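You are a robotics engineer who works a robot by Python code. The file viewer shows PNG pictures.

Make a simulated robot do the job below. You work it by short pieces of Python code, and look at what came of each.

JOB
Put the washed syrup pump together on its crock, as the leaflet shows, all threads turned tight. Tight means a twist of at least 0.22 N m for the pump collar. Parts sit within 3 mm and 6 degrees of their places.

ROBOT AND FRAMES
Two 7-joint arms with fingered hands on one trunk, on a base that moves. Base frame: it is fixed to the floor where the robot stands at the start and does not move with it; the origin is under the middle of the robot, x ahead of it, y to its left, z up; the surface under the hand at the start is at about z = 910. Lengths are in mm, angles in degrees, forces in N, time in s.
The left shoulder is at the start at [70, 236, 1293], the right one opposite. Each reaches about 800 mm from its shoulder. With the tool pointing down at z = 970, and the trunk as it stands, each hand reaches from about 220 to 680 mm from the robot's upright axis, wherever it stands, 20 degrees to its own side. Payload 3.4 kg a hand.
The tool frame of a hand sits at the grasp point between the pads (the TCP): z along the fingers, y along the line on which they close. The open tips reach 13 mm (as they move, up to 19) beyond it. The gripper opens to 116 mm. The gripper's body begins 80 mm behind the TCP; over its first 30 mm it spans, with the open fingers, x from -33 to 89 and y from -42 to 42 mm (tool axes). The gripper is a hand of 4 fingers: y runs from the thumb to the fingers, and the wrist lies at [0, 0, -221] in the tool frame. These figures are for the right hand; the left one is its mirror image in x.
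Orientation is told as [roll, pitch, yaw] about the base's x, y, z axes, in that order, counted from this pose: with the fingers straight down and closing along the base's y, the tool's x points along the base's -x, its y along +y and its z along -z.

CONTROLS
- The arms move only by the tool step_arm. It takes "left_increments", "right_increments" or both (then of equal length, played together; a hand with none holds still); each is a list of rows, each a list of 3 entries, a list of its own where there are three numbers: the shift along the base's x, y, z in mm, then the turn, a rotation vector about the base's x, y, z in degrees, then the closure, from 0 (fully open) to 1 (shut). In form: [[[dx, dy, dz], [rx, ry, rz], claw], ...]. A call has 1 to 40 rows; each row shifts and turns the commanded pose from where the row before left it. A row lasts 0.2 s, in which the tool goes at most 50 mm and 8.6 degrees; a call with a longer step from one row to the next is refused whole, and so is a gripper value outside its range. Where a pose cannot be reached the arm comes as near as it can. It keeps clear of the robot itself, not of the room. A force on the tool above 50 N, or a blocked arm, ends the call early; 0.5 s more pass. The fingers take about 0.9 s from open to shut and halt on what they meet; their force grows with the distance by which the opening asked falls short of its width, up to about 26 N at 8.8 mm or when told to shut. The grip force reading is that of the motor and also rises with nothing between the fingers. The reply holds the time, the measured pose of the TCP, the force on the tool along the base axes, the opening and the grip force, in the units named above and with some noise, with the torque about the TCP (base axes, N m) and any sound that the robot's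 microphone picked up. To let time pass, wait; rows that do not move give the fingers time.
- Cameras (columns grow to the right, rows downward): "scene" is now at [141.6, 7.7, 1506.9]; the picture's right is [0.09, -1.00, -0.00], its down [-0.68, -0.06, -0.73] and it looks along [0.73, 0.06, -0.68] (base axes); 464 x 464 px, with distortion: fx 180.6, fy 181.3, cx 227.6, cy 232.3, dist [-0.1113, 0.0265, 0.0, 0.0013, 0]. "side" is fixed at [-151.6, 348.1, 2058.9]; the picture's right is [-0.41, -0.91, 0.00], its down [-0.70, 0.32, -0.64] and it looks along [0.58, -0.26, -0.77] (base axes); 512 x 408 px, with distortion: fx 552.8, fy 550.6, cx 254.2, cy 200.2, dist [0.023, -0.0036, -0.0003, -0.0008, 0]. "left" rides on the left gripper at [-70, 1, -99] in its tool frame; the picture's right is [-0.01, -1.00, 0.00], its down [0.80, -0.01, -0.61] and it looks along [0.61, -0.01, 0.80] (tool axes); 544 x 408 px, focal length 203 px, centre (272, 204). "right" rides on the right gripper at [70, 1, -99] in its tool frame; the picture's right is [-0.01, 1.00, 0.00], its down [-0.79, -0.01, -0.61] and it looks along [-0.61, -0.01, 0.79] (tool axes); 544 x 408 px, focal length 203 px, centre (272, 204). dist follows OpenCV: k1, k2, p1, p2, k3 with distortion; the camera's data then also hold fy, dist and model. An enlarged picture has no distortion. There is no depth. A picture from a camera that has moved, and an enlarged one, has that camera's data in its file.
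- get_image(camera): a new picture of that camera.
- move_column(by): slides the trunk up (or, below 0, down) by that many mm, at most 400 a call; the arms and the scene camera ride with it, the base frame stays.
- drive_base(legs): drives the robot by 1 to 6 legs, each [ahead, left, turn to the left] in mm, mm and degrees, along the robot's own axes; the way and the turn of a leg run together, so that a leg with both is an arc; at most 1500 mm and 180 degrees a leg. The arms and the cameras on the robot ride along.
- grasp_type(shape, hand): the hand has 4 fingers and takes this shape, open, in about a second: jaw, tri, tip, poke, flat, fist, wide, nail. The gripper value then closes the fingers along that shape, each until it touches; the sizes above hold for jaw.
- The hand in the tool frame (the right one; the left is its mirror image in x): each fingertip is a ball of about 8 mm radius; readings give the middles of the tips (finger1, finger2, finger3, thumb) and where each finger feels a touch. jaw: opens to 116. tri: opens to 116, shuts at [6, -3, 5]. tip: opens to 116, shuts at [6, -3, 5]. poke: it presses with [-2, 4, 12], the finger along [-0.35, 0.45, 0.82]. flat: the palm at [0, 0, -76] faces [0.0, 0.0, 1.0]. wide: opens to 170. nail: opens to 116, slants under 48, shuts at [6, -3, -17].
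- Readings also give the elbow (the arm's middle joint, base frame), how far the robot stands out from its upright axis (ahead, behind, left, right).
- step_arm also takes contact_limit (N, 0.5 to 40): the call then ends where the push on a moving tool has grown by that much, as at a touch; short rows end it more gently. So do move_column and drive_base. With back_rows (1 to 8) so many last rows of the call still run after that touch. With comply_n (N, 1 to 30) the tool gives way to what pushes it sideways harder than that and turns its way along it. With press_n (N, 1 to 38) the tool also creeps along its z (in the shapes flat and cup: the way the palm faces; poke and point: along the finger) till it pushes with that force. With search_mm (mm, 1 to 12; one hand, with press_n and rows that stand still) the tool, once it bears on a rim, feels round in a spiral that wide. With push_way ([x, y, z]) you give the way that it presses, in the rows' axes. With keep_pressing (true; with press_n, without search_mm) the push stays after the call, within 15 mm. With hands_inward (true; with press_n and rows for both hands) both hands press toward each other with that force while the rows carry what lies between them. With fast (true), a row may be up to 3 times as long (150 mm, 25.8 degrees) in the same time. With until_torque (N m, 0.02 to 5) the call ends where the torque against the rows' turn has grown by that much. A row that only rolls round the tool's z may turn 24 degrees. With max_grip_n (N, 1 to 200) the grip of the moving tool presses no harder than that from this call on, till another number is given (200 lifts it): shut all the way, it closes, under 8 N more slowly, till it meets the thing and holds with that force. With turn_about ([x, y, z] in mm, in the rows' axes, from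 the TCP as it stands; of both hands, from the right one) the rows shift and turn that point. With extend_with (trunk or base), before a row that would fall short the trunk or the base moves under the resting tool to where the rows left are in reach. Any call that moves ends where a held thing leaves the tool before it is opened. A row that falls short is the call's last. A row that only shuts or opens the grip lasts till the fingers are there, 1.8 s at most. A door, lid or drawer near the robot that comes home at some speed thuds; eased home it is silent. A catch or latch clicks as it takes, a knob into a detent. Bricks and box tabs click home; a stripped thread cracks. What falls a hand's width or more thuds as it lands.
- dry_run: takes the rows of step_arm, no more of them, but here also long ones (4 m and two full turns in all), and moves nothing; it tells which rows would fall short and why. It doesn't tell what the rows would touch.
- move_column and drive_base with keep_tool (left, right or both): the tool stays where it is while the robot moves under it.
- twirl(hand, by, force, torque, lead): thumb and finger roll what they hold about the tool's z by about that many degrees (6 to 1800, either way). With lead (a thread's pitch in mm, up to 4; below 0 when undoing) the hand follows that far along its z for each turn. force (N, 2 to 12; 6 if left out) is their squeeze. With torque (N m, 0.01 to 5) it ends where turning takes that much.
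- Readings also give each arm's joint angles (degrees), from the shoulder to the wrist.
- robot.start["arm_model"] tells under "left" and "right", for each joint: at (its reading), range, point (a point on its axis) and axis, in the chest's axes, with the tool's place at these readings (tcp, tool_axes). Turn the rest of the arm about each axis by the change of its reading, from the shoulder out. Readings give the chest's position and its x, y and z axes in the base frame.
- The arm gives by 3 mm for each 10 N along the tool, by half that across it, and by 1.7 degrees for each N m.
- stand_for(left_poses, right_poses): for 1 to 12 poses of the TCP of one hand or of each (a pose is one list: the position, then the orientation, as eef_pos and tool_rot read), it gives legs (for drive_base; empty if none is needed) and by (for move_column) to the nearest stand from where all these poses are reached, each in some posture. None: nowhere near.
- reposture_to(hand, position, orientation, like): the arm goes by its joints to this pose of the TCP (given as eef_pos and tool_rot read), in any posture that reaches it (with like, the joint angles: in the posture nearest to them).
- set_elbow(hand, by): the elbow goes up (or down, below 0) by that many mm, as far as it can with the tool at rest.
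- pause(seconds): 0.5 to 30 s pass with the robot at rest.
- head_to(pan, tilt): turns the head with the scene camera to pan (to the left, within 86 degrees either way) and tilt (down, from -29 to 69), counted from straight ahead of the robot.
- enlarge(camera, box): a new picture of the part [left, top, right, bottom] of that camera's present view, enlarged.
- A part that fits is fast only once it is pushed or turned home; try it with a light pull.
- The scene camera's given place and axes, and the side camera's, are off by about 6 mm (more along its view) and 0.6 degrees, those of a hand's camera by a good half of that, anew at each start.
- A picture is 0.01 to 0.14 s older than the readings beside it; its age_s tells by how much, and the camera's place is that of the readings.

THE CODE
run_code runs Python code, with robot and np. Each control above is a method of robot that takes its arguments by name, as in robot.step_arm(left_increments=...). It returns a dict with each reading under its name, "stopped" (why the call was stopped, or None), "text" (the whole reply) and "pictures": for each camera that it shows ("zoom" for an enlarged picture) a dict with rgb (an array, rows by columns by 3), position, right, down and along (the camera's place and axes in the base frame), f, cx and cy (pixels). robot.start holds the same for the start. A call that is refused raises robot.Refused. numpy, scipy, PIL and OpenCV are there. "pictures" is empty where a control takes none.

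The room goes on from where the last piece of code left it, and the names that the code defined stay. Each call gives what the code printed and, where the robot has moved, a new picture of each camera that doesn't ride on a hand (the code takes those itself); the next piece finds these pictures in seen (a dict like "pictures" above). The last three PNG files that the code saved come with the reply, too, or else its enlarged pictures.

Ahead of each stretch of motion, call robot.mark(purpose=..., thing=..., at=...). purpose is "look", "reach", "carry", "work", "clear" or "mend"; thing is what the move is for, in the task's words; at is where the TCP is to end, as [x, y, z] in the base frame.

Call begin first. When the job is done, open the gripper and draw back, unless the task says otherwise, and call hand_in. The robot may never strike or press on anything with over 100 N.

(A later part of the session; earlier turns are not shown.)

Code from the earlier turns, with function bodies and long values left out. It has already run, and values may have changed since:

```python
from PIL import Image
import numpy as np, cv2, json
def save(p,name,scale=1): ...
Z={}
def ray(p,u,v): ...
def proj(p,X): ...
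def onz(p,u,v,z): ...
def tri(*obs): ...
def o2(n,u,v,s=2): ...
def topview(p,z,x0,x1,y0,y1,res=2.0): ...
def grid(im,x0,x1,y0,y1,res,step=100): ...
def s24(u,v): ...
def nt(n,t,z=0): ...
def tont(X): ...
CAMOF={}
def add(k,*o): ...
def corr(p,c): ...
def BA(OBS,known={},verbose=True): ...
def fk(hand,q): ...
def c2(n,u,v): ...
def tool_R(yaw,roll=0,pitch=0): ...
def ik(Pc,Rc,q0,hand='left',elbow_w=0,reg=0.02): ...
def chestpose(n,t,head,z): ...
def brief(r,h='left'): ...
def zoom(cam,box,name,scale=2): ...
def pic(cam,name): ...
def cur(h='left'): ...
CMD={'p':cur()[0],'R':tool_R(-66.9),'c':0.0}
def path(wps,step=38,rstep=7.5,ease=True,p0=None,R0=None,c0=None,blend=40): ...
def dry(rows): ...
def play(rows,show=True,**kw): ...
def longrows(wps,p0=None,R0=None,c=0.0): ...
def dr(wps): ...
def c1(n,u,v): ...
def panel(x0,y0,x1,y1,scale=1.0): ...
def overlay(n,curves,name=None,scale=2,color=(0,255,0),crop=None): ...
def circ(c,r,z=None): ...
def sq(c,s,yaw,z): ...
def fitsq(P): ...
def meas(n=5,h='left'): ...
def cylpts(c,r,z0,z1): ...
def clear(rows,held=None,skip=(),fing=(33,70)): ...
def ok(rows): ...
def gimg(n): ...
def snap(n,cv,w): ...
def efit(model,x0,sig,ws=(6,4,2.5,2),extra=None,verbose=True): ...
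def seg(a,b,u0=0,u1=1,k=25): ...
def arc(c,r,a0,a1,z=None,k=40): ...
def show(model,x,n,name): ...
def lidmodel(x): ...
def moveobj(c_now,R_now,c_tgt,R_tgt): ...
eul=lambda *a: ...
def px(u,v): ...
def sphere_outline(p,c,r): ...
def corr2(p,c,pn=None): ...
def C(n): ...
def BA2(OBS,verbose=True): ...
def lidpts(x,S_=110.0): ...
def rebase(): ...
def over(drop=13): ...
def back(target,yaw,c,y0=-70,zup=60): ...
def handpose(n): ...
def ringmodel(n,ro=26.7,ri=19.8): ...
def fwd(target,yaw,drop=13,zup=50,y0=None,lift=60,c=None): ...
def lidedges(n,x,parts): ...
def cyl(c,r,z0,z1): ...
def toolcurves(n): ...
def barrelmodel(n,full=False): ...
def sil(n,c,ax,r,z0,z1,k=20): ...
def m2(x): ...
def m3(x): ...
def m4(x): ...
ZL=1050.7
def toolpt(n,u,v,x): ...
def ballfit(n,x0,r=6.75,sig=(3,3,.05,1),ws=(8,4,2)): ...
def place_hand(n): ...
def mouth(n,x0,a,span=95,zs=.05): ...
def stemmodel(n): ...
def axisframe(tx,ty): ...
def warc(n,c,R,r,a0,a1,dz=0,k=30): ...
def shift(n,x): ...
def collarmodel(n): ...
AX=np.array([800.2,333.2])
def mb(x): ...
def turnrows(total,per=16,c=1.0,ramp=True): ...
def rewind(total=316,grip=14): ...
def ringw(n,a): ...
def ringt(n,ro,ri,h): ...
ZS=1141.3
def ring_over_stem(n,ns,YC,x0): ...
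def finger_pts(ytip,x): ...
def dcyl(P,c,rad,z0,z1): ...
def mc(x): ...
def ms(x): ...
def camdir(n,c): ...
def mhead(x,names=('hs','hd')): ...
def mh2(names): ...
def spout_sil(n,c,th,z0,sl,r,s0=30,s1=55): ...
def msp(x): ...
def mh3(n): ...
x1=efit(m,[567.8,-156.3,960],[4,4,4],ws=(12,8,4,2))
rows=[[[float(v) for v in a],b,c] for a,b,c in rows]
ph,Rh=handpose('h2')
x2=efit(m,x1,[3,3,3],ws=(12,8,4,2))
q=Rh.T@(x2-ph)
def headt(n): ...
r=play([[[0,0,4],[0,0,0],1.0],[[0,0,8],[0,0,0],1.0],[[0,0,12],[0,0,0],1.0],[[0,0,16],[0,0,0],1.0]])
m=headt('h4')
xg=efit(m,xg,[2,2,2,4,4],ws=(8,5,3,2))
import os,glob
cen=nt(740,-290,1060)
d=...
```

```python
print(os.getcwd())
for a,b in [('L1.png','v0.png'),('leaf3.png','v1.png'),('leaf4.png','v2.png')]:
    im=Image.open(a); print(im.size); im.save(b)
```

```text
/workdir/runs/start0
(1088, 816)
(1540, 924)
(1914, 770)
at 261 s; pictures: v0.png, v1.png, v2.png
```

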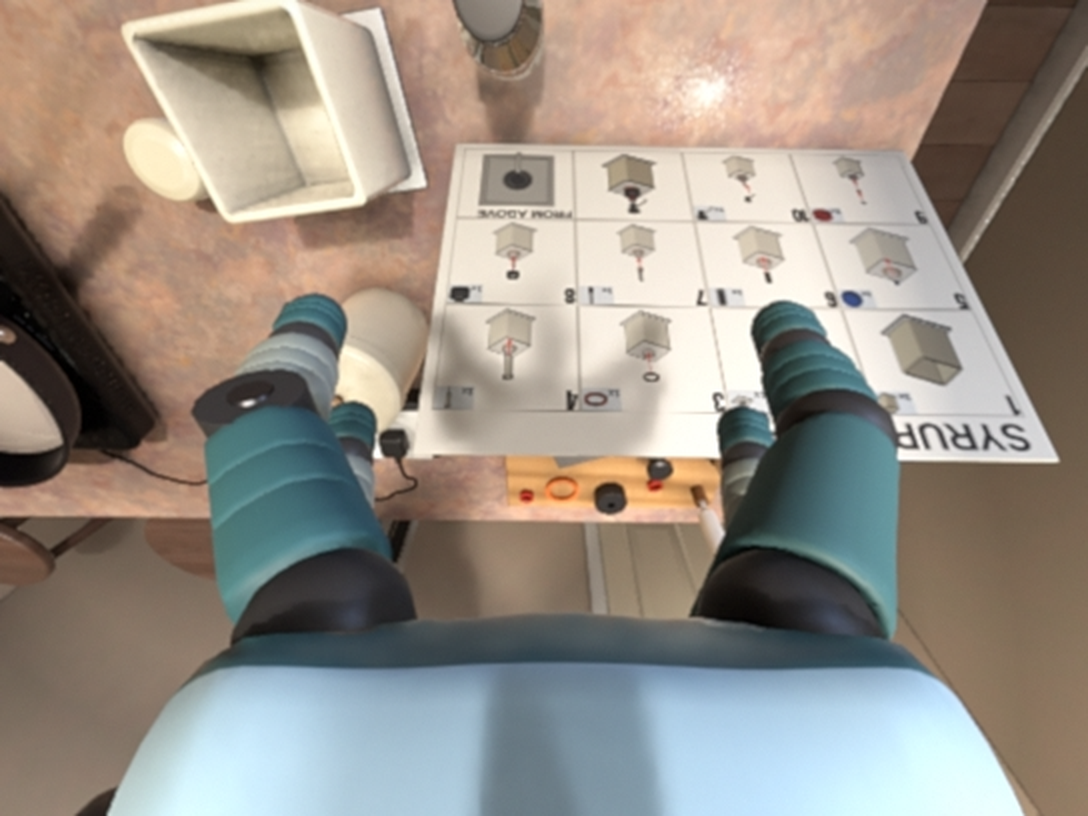

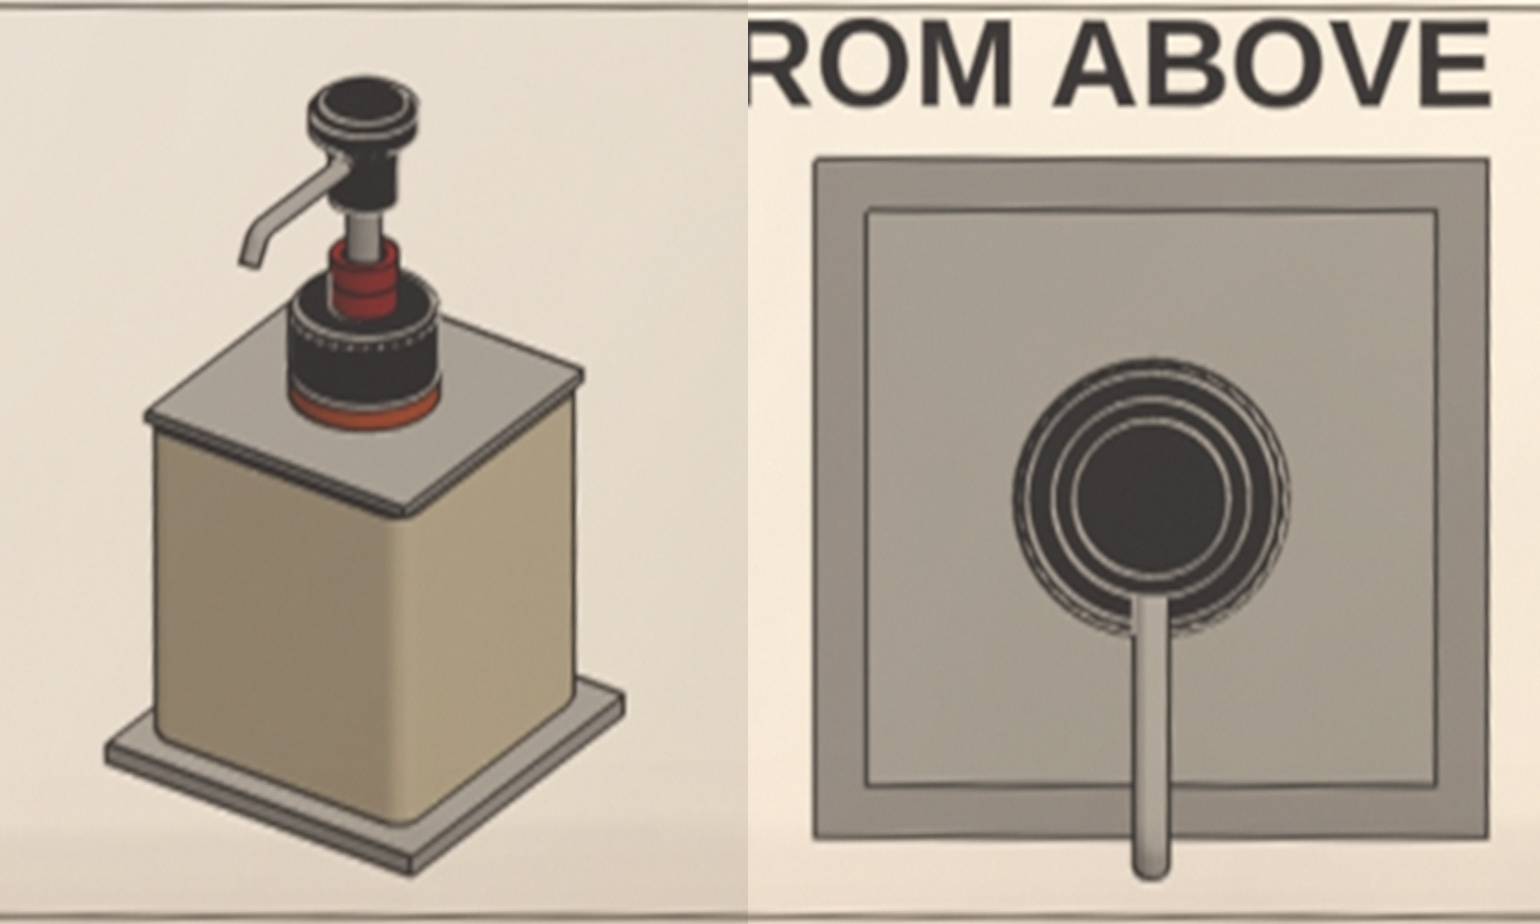

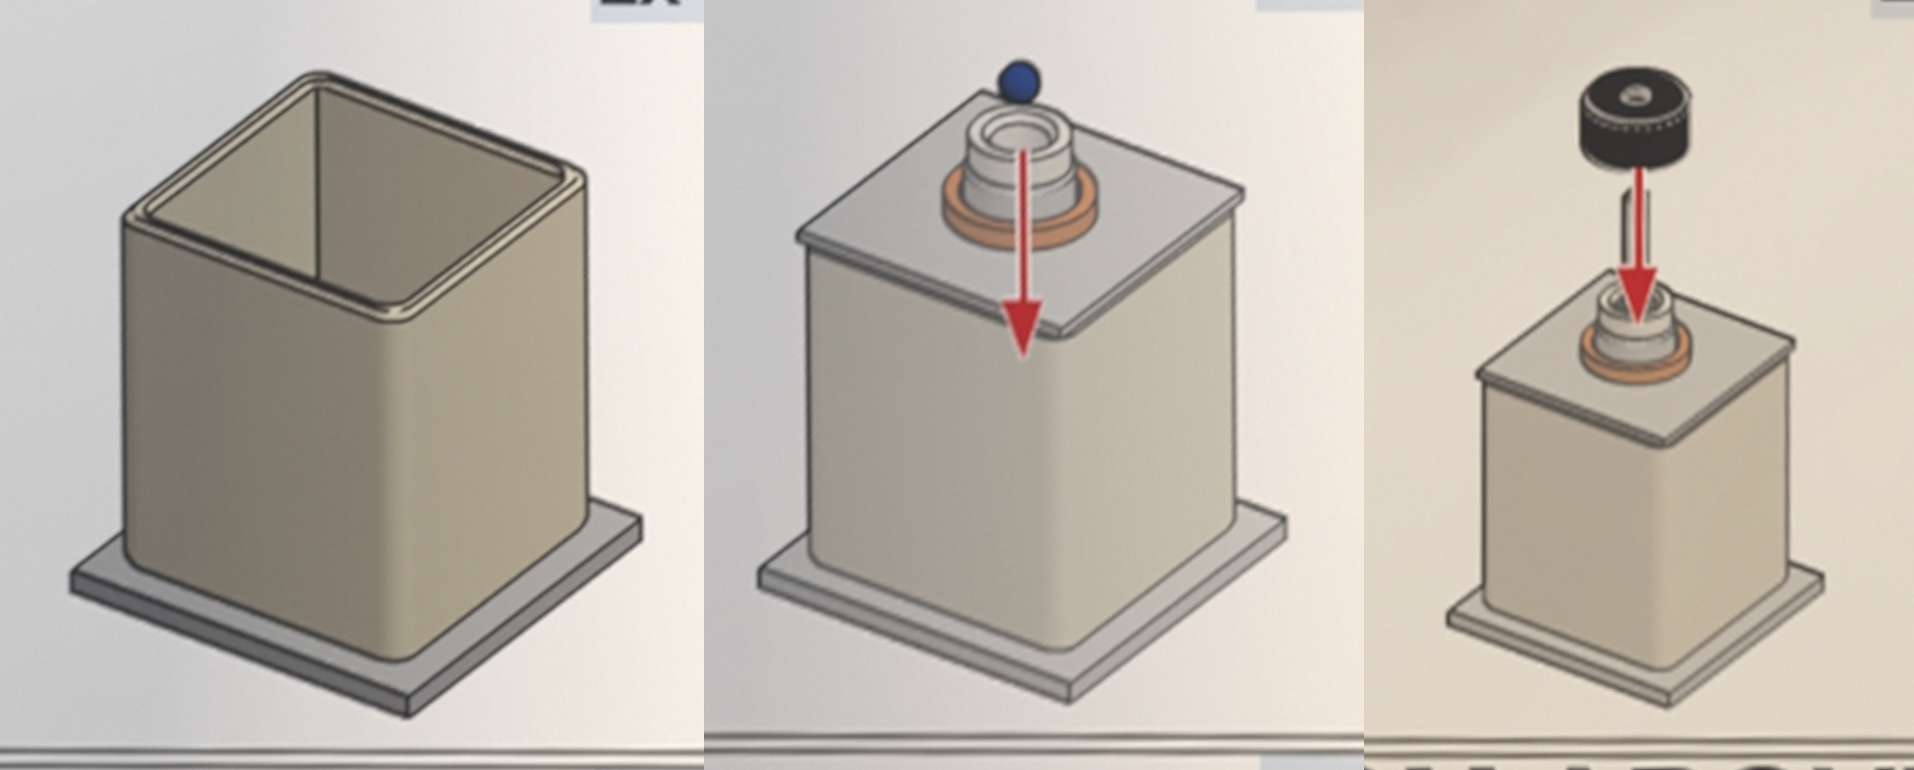

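```python
# spout geometry from the pictures before the grip
def sp(n,top,th,dz,r,s0,s1,sl=0):
    d=np.array([np.cos(np.radians(th)),np.sin(np.radians(th)),sl]); d/=np.linalg.norm(d)
    return sil(n,np.array(top)-[0,0,dz],d,r,s0,s1)
print(proj(C('h2'),np.array([x2+[np.cos(.4)*s,np.sin(.4)*s,-19] for s in (20,25,30,35,40)]))*2)
def ms(x): return sp('h1',x1,x[0],x[1],x[2],22,28)+sp('h2',x2,x[0],x[1],x[2],23,33)
xs=efit(ms,[23,19,3.4],[3,3,.5],ws=(6,4,2)); show(ms,xs,'h2','h2_o.png')
im=Image.open('h4.png').crop((0,300,440,470)).resize((1320,510),Image.LANCZOS); im.save('v0.png')
im=Image.open('h2.png').crop((0,300,440,470)).resize((1320,510),Image.LANCZOS); im.save('v1.png')
```

```text
[[388.6960409  387.43957379]
 [348.67573904 386.92235499]
 [308.63433507 386.40486348]
 [268.57181228 385.88709902]
 [228.48815398 385.36906142]]
fit [23.34 19.93  3.28] res [(0.01, 20), (0.19, 19), (0.0, 20), (0.09, 9)]
at 261 s; pictures: h2_o.png, v0.png, v1.png
```

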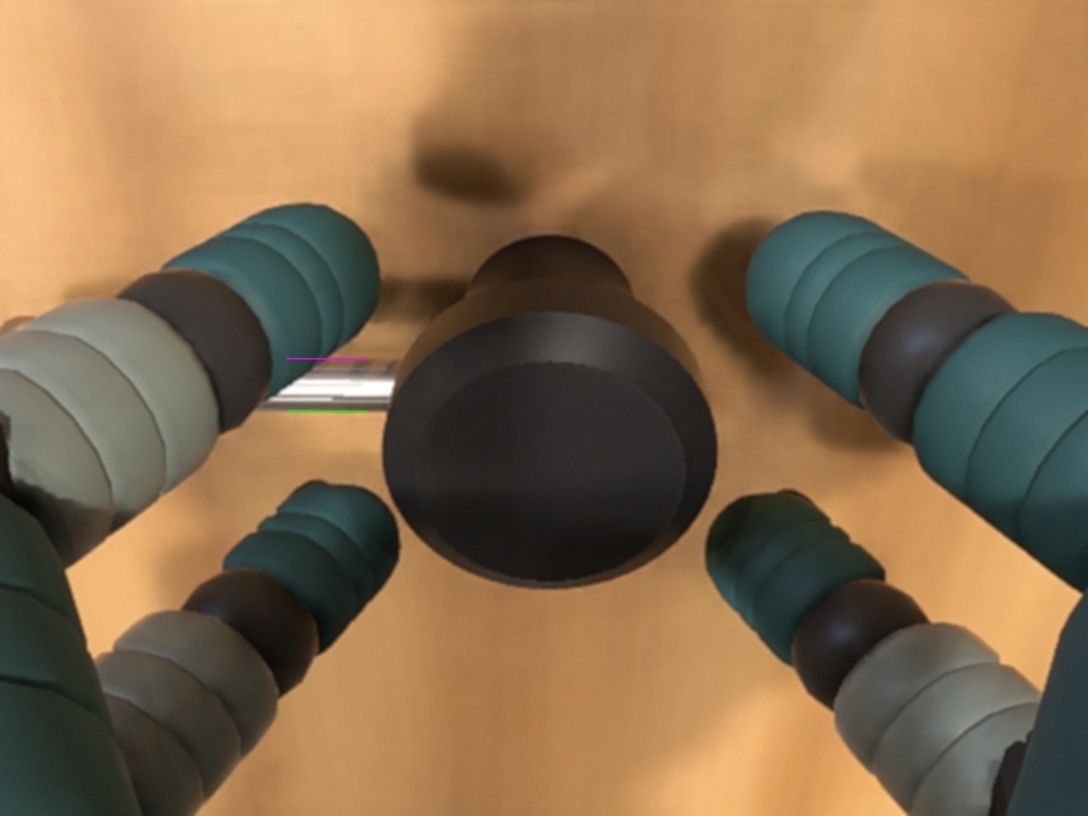

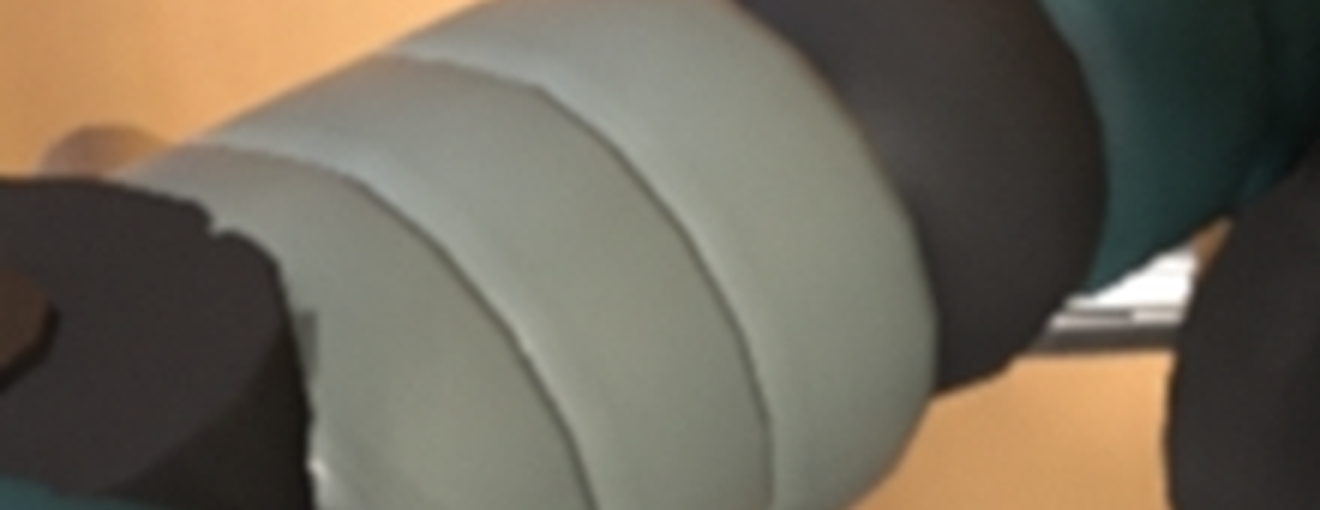

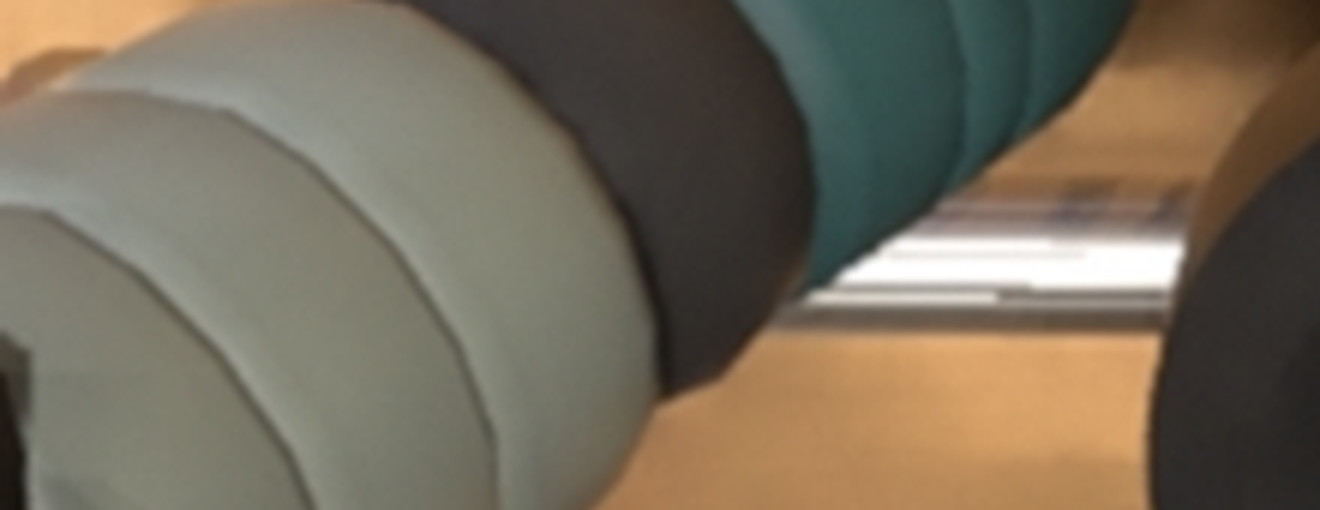

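```python
rebase(); p0=CMD['p'].copy()
YC=-62.9; RC=tool_R(YC)
a,c,Rr=toolcurves('h4')(xg); ph,Rh=handpose('h4'); sb=Rh.T@(c+Rr[:,2]*39.1-ph); print('stub bottom in tool',sb.round(2))
tgt=np.array([800.4,332.9,0])-RC@np.array([sb[0],sb[1],0])-[0.7,0.4,0]; tgt[2]=ZS+8+sb[2]
print(tgt,tont(tgt))
wp=[(p0+[0,0,30],None,None),(nt(470,-325,1120),RC,None),(nt(545,-195,1228),RC,None),(nt(690,-92,1250),RC,None),(nt(810,-22,1228),RC,None),(tgt+[0,0,22],RC,None),(tgt,RC,None)]
rows=path(wp,blend=25,step=34)
ok(rows); clear(rows,held=(78,5,36),skip=('head',))
P=p0+np.cumsum([r[0] for r in rows],0); print(np.array([tont(p) for p in P]).round())
```

```text
stub bottom in tool [ 0.4  -0.55 35.05]
[ 800.37080051  332.39271443 1184.35454121] [ 866.57410874  -11.29818477 1184.35454121]
23 every row is in reach
clearance {'leaflet': (29, 12), 'crock': (6, 22)}
[[ 461. -367. 1011.]
 [ 463. -359. 1043.]
 [ 466. -346. 1074.]
 [ 469. -332. 1104.]
 [ 477. -313. 1129.]
 [ 490. -290. 1149.]
 [ 504. -266. 1169.]
 [ 518. -243. 1189.]
 [ 531. -219. 1208.]
 [ 548. -196. 1225.]
 [ 572. -176. 1232.]
 [ 599. -157. 1236.]
 [ 626. -137. 1240.]
 [ 654. -118. 1244.]
 [ 681.  -99. 1248.]
 [ 709.  -81. 1246.]
 [ 738.  -64. 1241.]
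 [ 766.  -47. 1236.]
 [ 795.  -31. 1231.]
 [ 825.  -20. 1222.]
 [ 854.  -14. 1209.]
 [ 867.  -11. 1194.]
 [ 867.  -11. 1184.]]
at 261 s; pictures: scene, side
```

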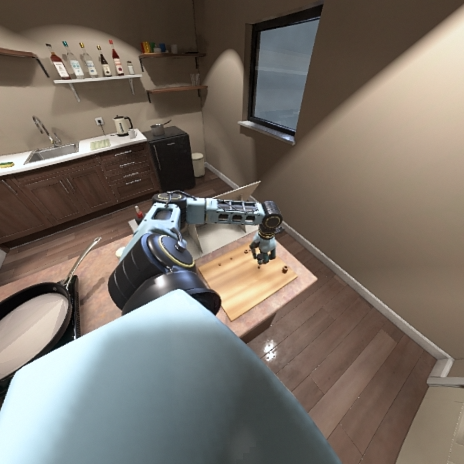

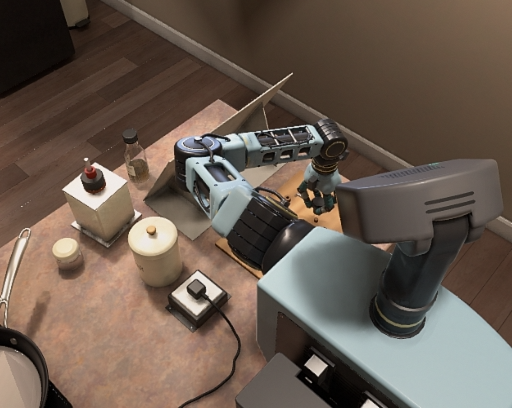

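```python
r=play(rows); print(r['left_elbow'],r['left_touch'])
zoom('left',[170,95,374,248],'h5'); zoom('scene',[112,172,168,228],'h5s'); _=pic('left','h5w')
```

```text
t 266.2 stopped None pos [798.1, 331.1, 1183.6] nt [ 864.   -11.6 1183.6] rot [0.0, 0.2, -62.7] F [-0.4, 0.4, -0.4] M [0.02, 0.01, 0.0] gap 16.7 grip 7.4 q [62.9, 118.5, -80.5, 52.5, 108.7, -86.3, 28.5]
["left joints allow a turn about the tool's z of: [200.0, -150.0]"]
[493.8, 309.9, 1416.3] [[-15.0, 10.6, 4.0], [14.3, 11.3, 4.1], [15.5, -10.4, 3.8], [-14.8, -11.4, 3.4]]
at 266 s; pictures: scene, side, h5.png, h5s.png, h5w.png
```

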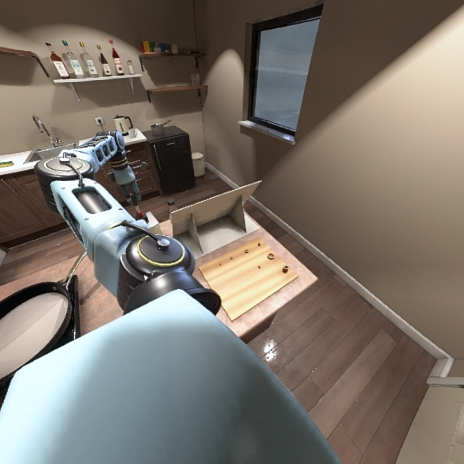

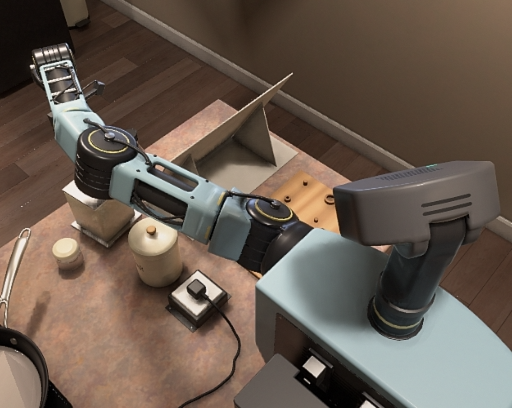

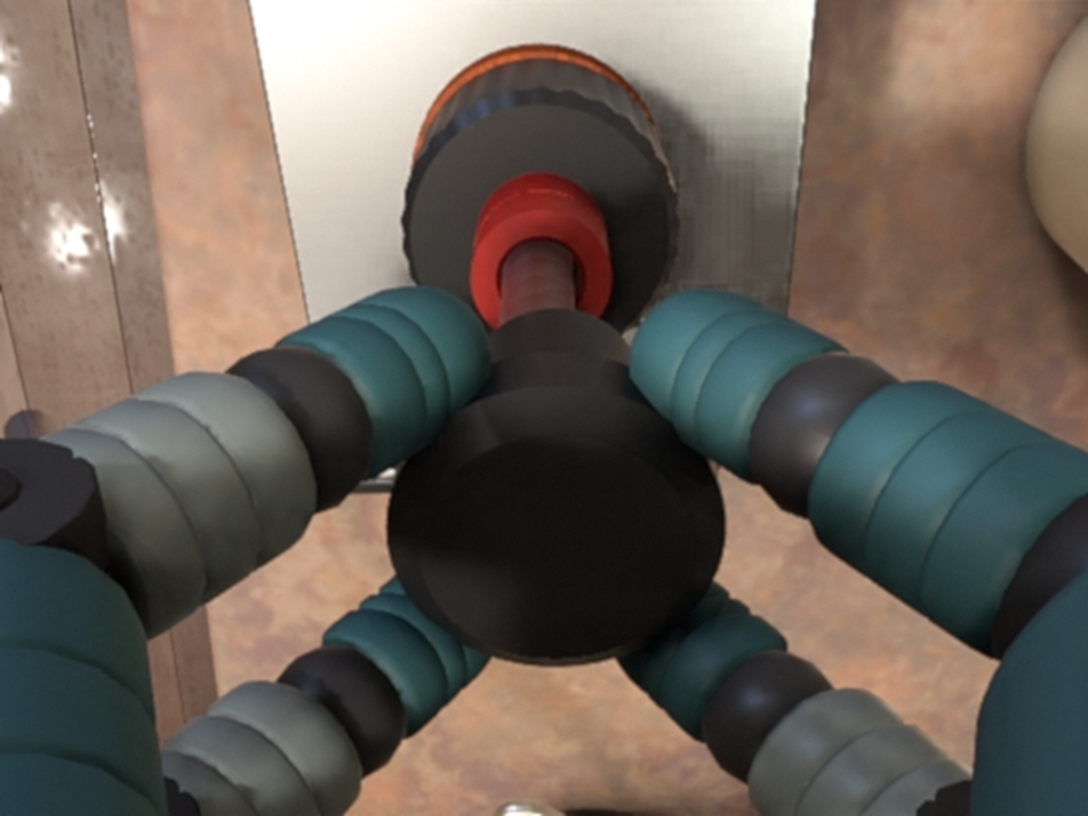

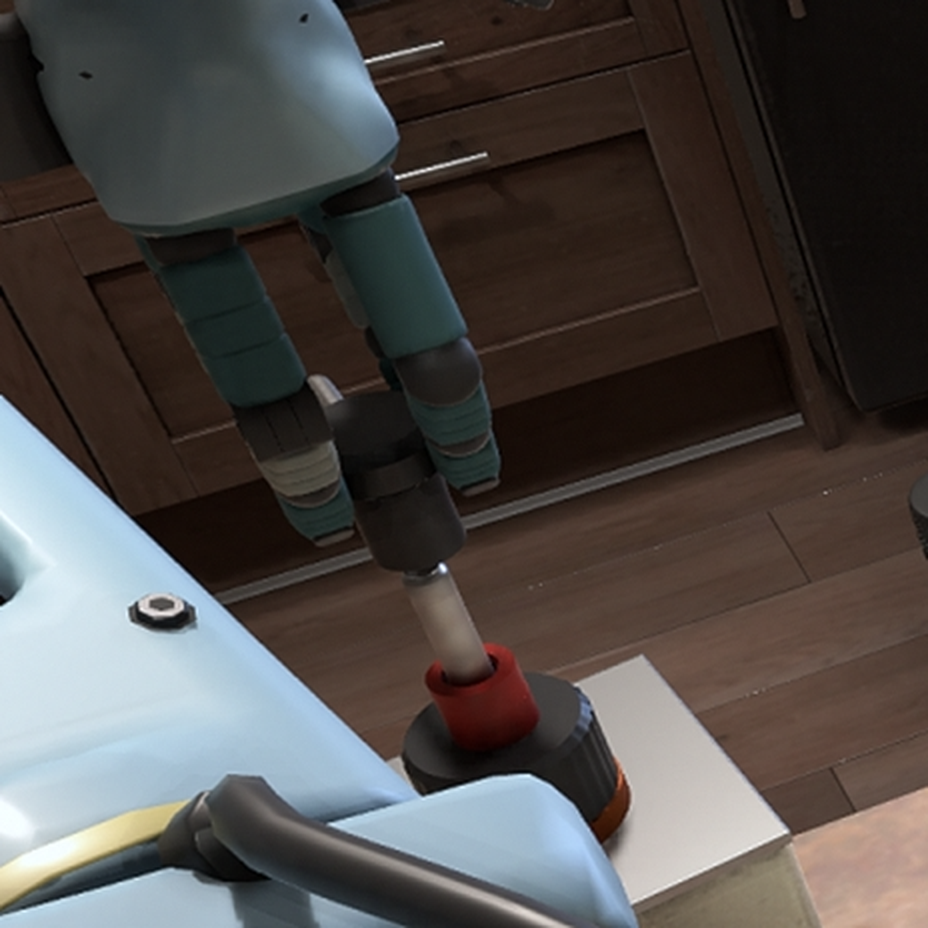

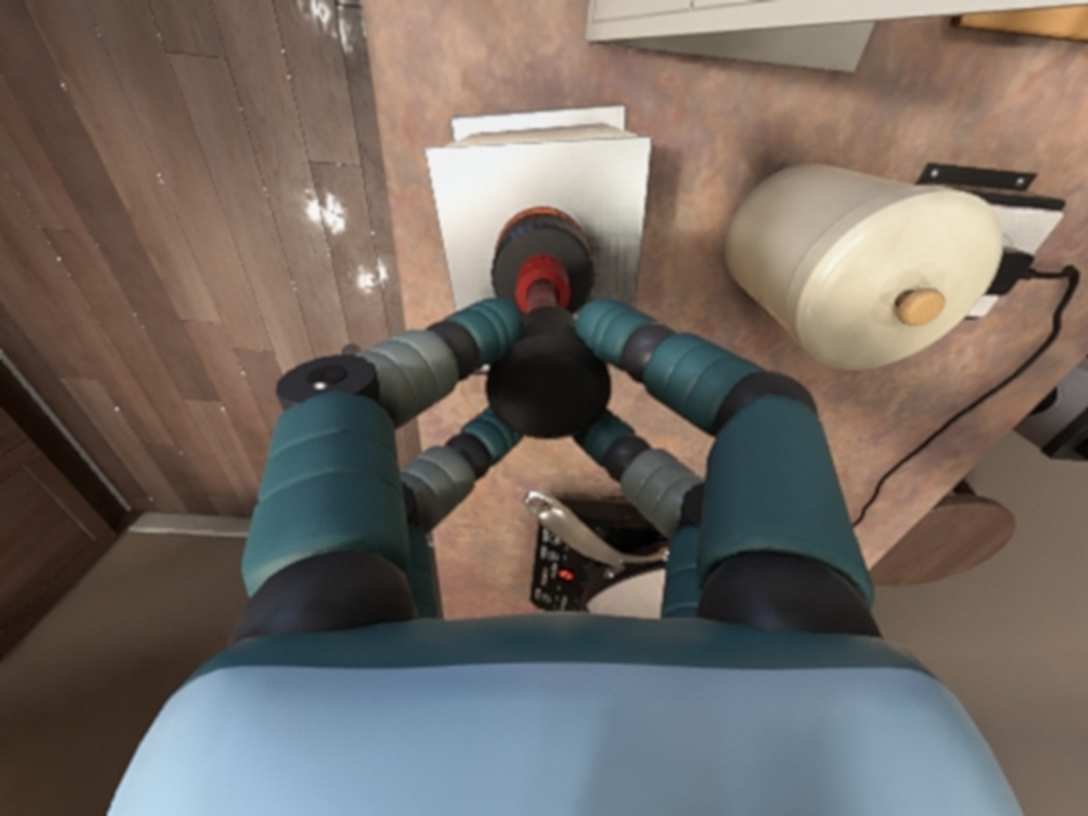

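```python
n='h5'
def headt(n):
    mk=toolcurves(n)
    def m(x):
        a,c,R=mk(x)
        return [a(19,-20,20,3.07),a(19,70,105,3.07),a(19,-105,-70,3.07),a(19,160,200,3.07),a(15,140,220,0),a(19,165,195,11,k=12),a(12,135,225,39.1)]
    return m
m=headt(n); xg=efit(m,xg,[2,2,2,4,4],ws=(8,5,3,2))
a,c,Rr=toolcurves(n)(xg); cb=c+Rr[:,2]*39.1; ph,Rh=handpose(n); print('stub bottom',cb.round(2),'axis',Rr[:,2].round(3),'hand',ph.round(1))
zup=np.array([0,0,1.])
def mc(x):
    c=np.array([x[0],x[1],0]); 
    return [(n,arc(c,x[2],YC-100,YC+100,1084.6+x[3],k=60)),(n,arc(c,x[4],YC-55,YC+55,ZL+1))]+sil(n,c,zup,6.0,1106,1116)
xc=efit(mc,[800.4,332.9,23.7,0,26.5],[3,3,2,.3,2],ws=(10,6,4,2))
overlay(n,[c for _,c in m(xg)]+[c for _,c in mc(xc)],'h5_o.png')
print('offset to stem (tool)',(Rh.T@np.array([xc[0]-cb[0],xc[1]-cb[1],0])).round(2))
# scene camera: sideways offset between stub and stem
s='h5s'; v=np.array([AX[0],AX[1],0])-C(s)['position']; v[2]=0; v/=np.linalg.norm(v); sd=np.cross(zup,v)
f1=lambda x: sil(s,np.array([AX[0],AX[1],0])+sd*x[0],zup,x[1],1110,1136)
f2=lambda x: sil(s,np.array([AX[0],AX[1],0])+sd*x[0],zup,x[1],cb[2]+2,cb[2]+12)
y1=efit(f1,[0,6],[3,1],ws=(10,6,3,2)); y2=efit(f2,[y1[0],12],[3,1],ws=(10,6,3,2)); print('scene: stem minus stub, to the left',round(y1[0]-y2[0],2),sd.round(2))
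overlay(s,[c for _,c in f1(y1)+f2(y2)],'h5s_o.png')
# lid edges
for pts in [[(249,2),(309,320)],[(816,2),(787,312)]]:
    A,B=[onz(*c2(n,u,v),ZL) for u,v in pts]; d=B-A; print('lid edge',round(np.degrees(np.arctan2(d[1],d[0]))-90,1))
A,B=[onz(*c2('h5w',u,v),ZL) for u,v in [(651,138),(426,150)]]; d=B-A; print('lid far edge',round(np.degrees(np.arctan2(d[1],d[0])),1))
# spout tip against the picture before the grip
def tipang(n,u,v,top,Rr):
    o,d=ray(*c2(n,u,v)); nz=Rr[:,2]; t=((top+nz*36-o)@nz)/(d@nz); X=o+d*t-top; return np.degrees(np.arctan2(X[1],X[0])),np.hypot(X[0],X[1])
print(tipang('h1',98,214,x1,np.diag([1,-1,-1.])),tipang('h2',22,316,x2,np.diag([1,-1,-1.])),tipang('h5',27,410,c,Rr))
```

```text
fit [-0.26 -0.19 -4.18  0.52 -0.07] res [(0.25, 25), (0.29, 25), (0.24, 25), (0.22, 16), (0.28, 13), (0.12, 4), (0.22, 24)]
stub bottom [ 799.35  330.41 1148.64] axis [-0.008 -0.003 -1.   ] hand [ 799.7  330.8 1183.6]
fit [ 8.0132e+02  3.3255e+02  2.5530e+01 -2.0000e-02  2.6170e+01] res [(0.36, 48), (0.26, 40), (0.21, 20), (0.27, 13)]
offset to stem (tool) [1.   2.73 0.01]
fit [0.25 6.07] res [(0.23, 17), (0.02, 20)]
fit [-2.19 11.86] res [(0.78, 18), (0.02, 19)]
scene: stem minus stub, to the left 2.44 [-0.41  0.91  0.  ]
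lid edge 30.7
lid edge 30.8
lid far edge 30.6
(np.float64(22.151198849824652), np.float64(71.54537049693822)) (np.float64(22.594269268785435), np.float64(72.20211405280213)) (np.float64(29.512575270703632), np.float64(72.5517350207867))
at 266 s; pictures: h5_o.png, h5s_o.png
```

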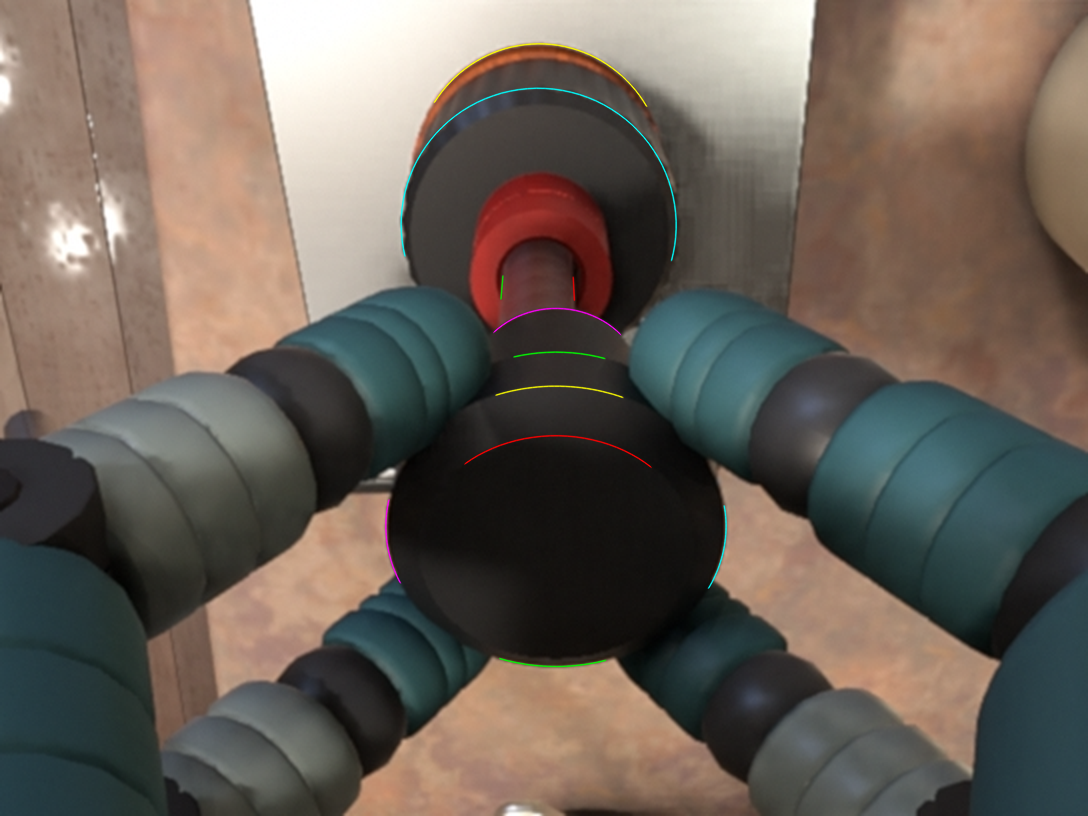

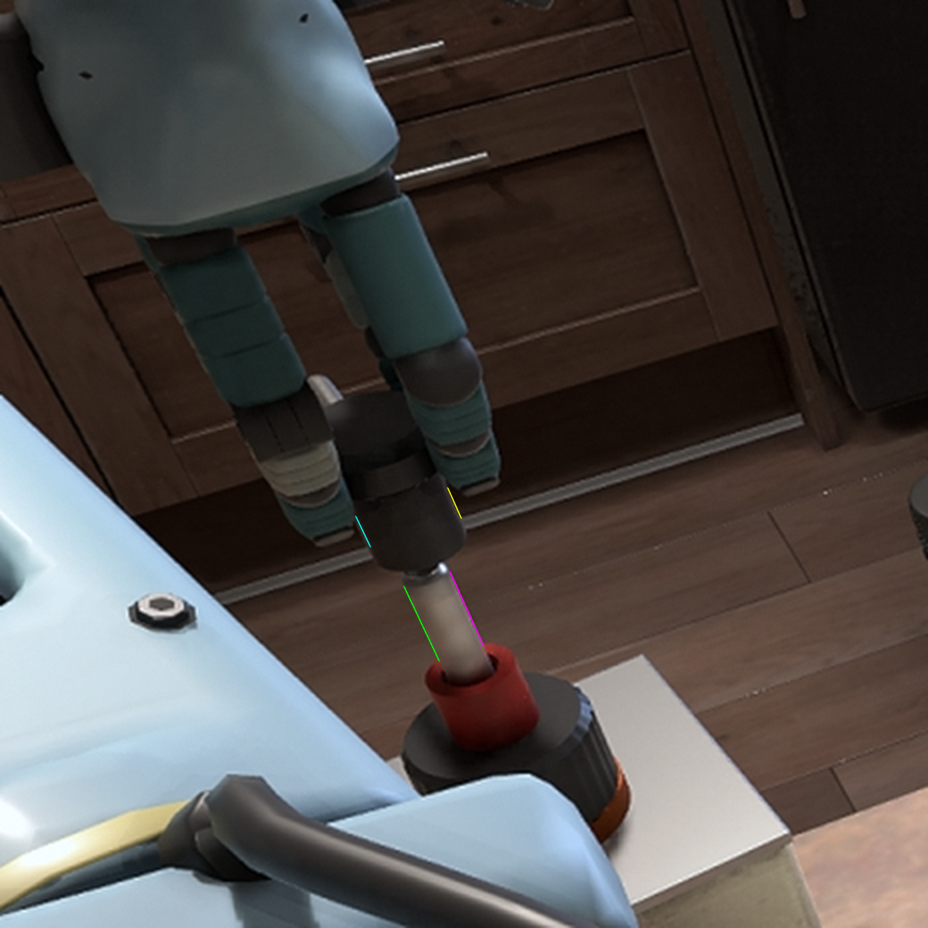

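```python
d=Rh@np.array([2.1,2.7,0]); print(d)
r=play([[[float(d[0]),float(d[1]),-4.0],[0,0,0.9],1.0]])
def headcheck(n,s,xg):
    m=headt(n); xg=efit(m,xg,[2,2,2,4,4],ws=(8,5,3,2))
    a,c,Rr=toolcurves(n)(xg); cb=c+Rr[:,2]*39.1; ph,Rh=handpose(n); print('stub bottom',cb.round(2),'top',c.round(1),'axis',Rr[:,2].round(3),'hand',ph.round(1))
    def mc(x):
        c=np.array([x[0],x[1],0]); 
        return [(n,arc(c,25.6,YC-100,YC+100,1082.8,k=60))]+sil(n,c,zup,6.0,1106,1114)
    xc=efit(mc,[800.8,332.9],[3,3],ws=(10,6,4,2))
    overlay(n,[c for _,c in m(xg)]+[c for _,c in mc(xc)],n+'.png')
    o=Rh.T@np.array([xc[0]-cb[0],xc[1]-cb[1],0]); print('offset to stem (tool)',o.round(2))
    f1=lambda x: sil(s,np.array([AX[0],AX[1],0])+sd*x[0],zup,x[1],1112,min(1134,cb[2]-10))
    f2=lambda x: sil(s,np.array([AX[0],AX[1],0])+sd*x[0],zup,x[1],cb[2]+2,cb[2]+12)
    y1=efit(f1,[0,6],[3,.2],ws=(10,6,3,2)); y2=efit(f2,[y1[0],12],[3,.2],ws=(10,6,3,2)); print('scene: stem minus stub, to the left',round(y1[0]-y2[0],2))
    overlay(s,[c for _,c in f1(y1)+f2(y2)],s+'.png')
    return xg,o,y1[0]-y2[0]
zoom('left',[170,95,374,248],'h6'); zoom('scene',[122,190,158,226],'h6s')
xg,o,ot=headcheck('h6','h6s',xg)
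```

```text
[1.44092296 3.10233552 0.00783213]
t 267.0 stopped None pos [802.4, 336.0, 1179.7] nt [ 869.9   -8.8 1179.7] rot [-0.1, 0.3, -62.0] F [0.4, 0.2, -0.1] M [0.03, -0.01, 0.0] gap 16.5 grip 7.2 q [63.2, 117.5, -81.2, 50.5, 108.9, -86.2, 28.1]
["left joints allow a turn about the tool's z of: [200.0, -150.0]"]
fit [-0.26 -0.31 -4.16  0.03  0.  ] res [(0.01, 25), (0.24, 25), (0.22, 25), (0.21, 17), (0.21, 13), (0.24, 5), (0.17, 25)]
stub bottom [ 802.05  335.06 1145.83] top [ 802.2  335.  1184.9] axis [-0.003  0.003 -1.   ] hand [ 802.3  335.3 1180.8]
fit [801.3 334.1] res [(0.49, 43), (0.3, 20), (0.21, 20)]
offset to stem (tool) [-0.5  -1.12 -0.  ]
fit [-0.37  5.45] res [(0.0, 15), (0.01, 20)]
fit [ 0.51 11.97] res [(0.18, 12), (0.2, 20)]
scene: stem minus stub, to the left -0.88
at 267 s; pictures: scene, side, h6.png, h6s.png
```

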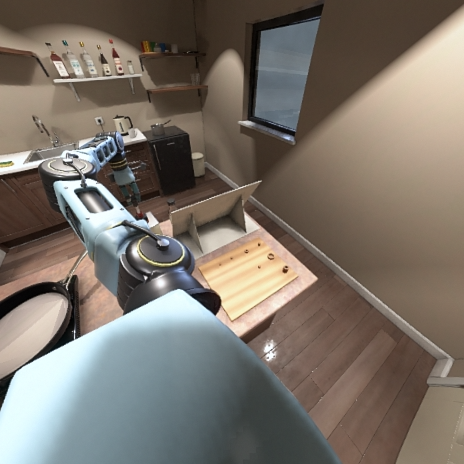

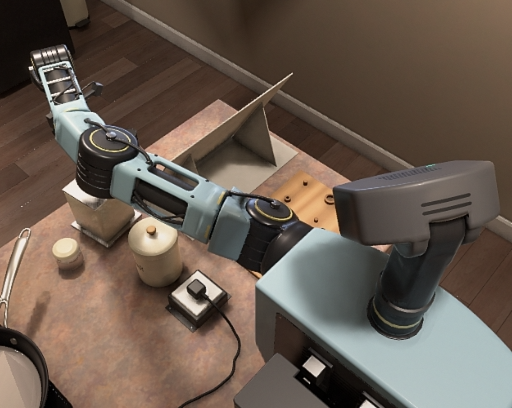

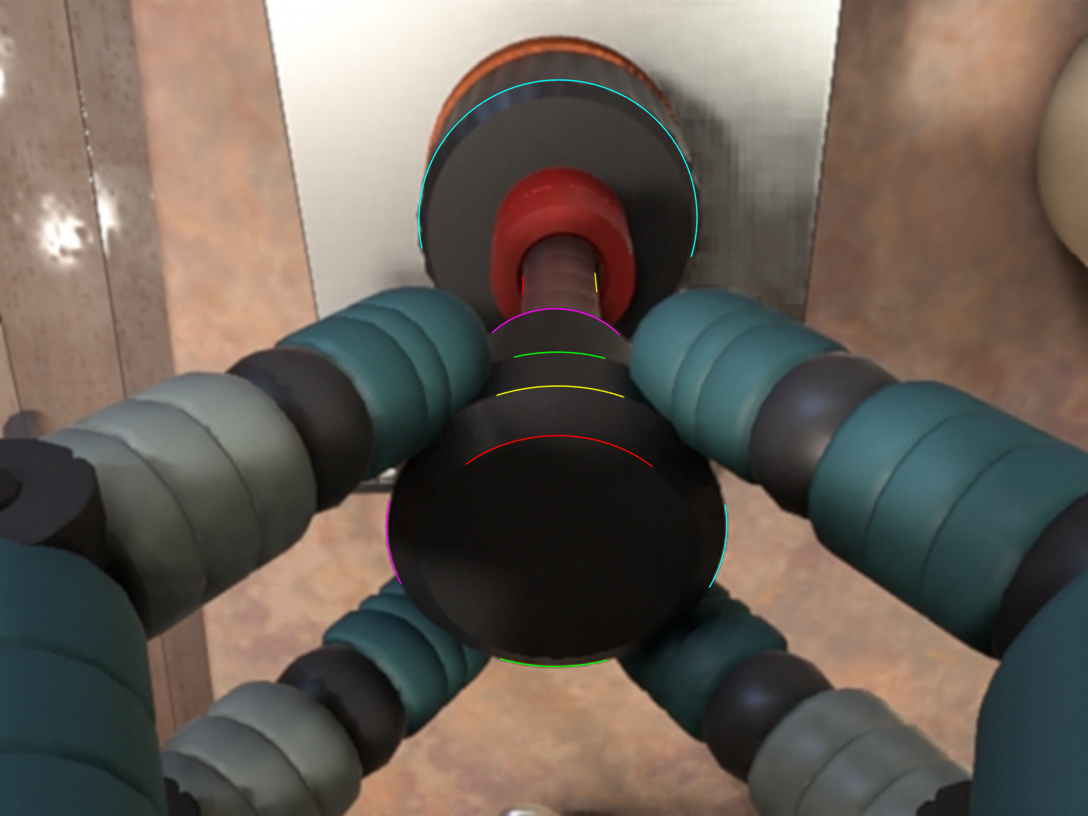

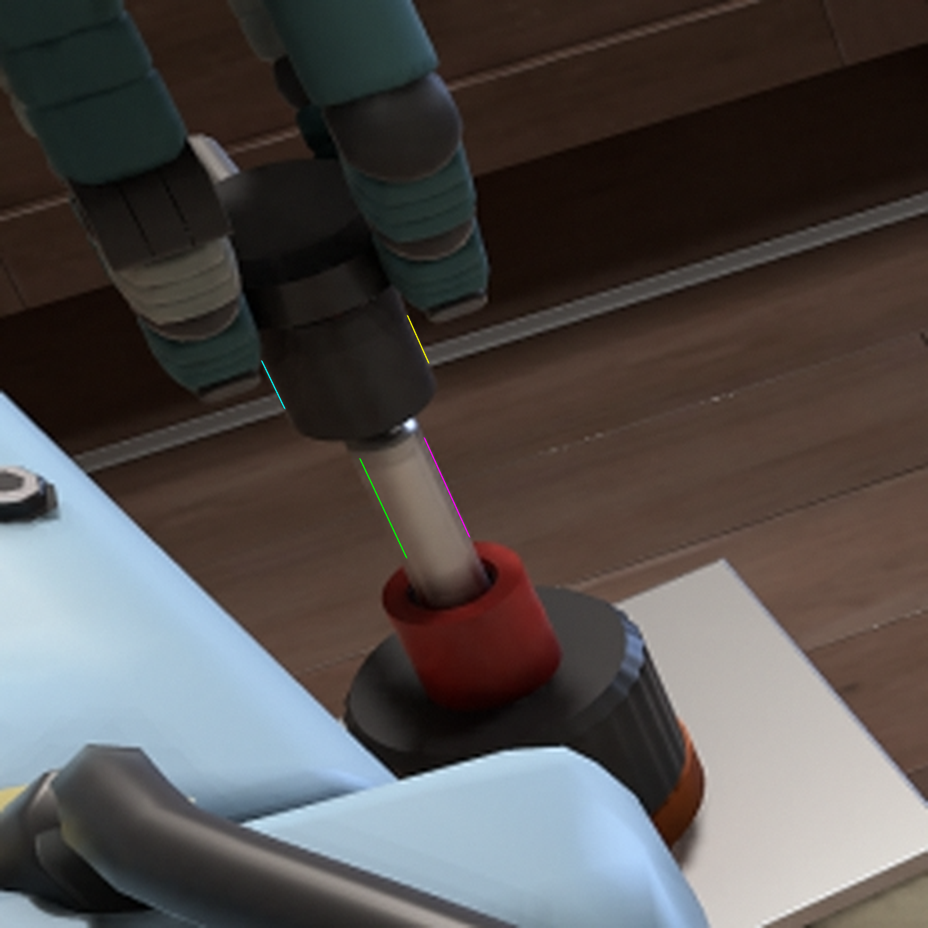

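```python
ph,Rh=handpose('h6'); d=Rh@np.array([-0.3,-0.5,0])
rows=[[[float(d[0]),float(d[1]),-2.5],[0,0,0],1.0]]+[[[0,0,-3.0],[0,0,0],1.0]]*8
r=play(rows,contact_limit=3.5); print(r['left_touch'])
zoom('left',[170,95,374,248],'h7'); zoom('scene',[122,190,158,226],'h7s')
m=headt('h7'); xg=efit(m,xg,[2,2,2,4,4],ws=(8,5,3,2)); a,c,Rr=toolcurves('h7')(xg); print('top',c.round(1),'stub bottom',(c+Rr[:,2]*39.1).round(1))
```

```text
t 268.6 stopped stopped in row 6 (left hand): the force on the tool changed by as much as was asked; the commanded pose now lies on the row's line, as far along as the tool got pos [802.1, 335.5, 1171.3] nt [ 869.4   -9.1 1171.3] rot [0.0, 0.4, -62.1] F [-0.8, -0.8, -0.6] M [0.04, -0.01, 0.03] gap 16.2 grip 8.9 q [64.1, 117.3, -83.0, 51.0, 109.1, -85.0, 28.4]
["left joints allow a turn about the tool's z of: [200.0, -150.0]", "stopped in row 6 (left hand): the force on the tool changed by as much as was asked; the commanded pose now lies on the row's line, as far along as the tool got"]
[[-14.8, 11.5, 4.2], [15.2, 11.2, 4.9], [15.1, -11.0, 4.5], [-15.2, -10.7, 4.0]]
fit [-0.36 -0.31 -4.27  0.39 -0.23] res [(0.02, 25), (0.21, 25), (0.23, 25), (0.14, 16), (0.23, 15), (0.29, 5), (0.28, 24)]
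top [ 801.2  333.4 1175.6] stub bottom [ 800.9  333.4 1136.5]
at 269 s; pictures: scene, side, h7.png, h7s.png
```

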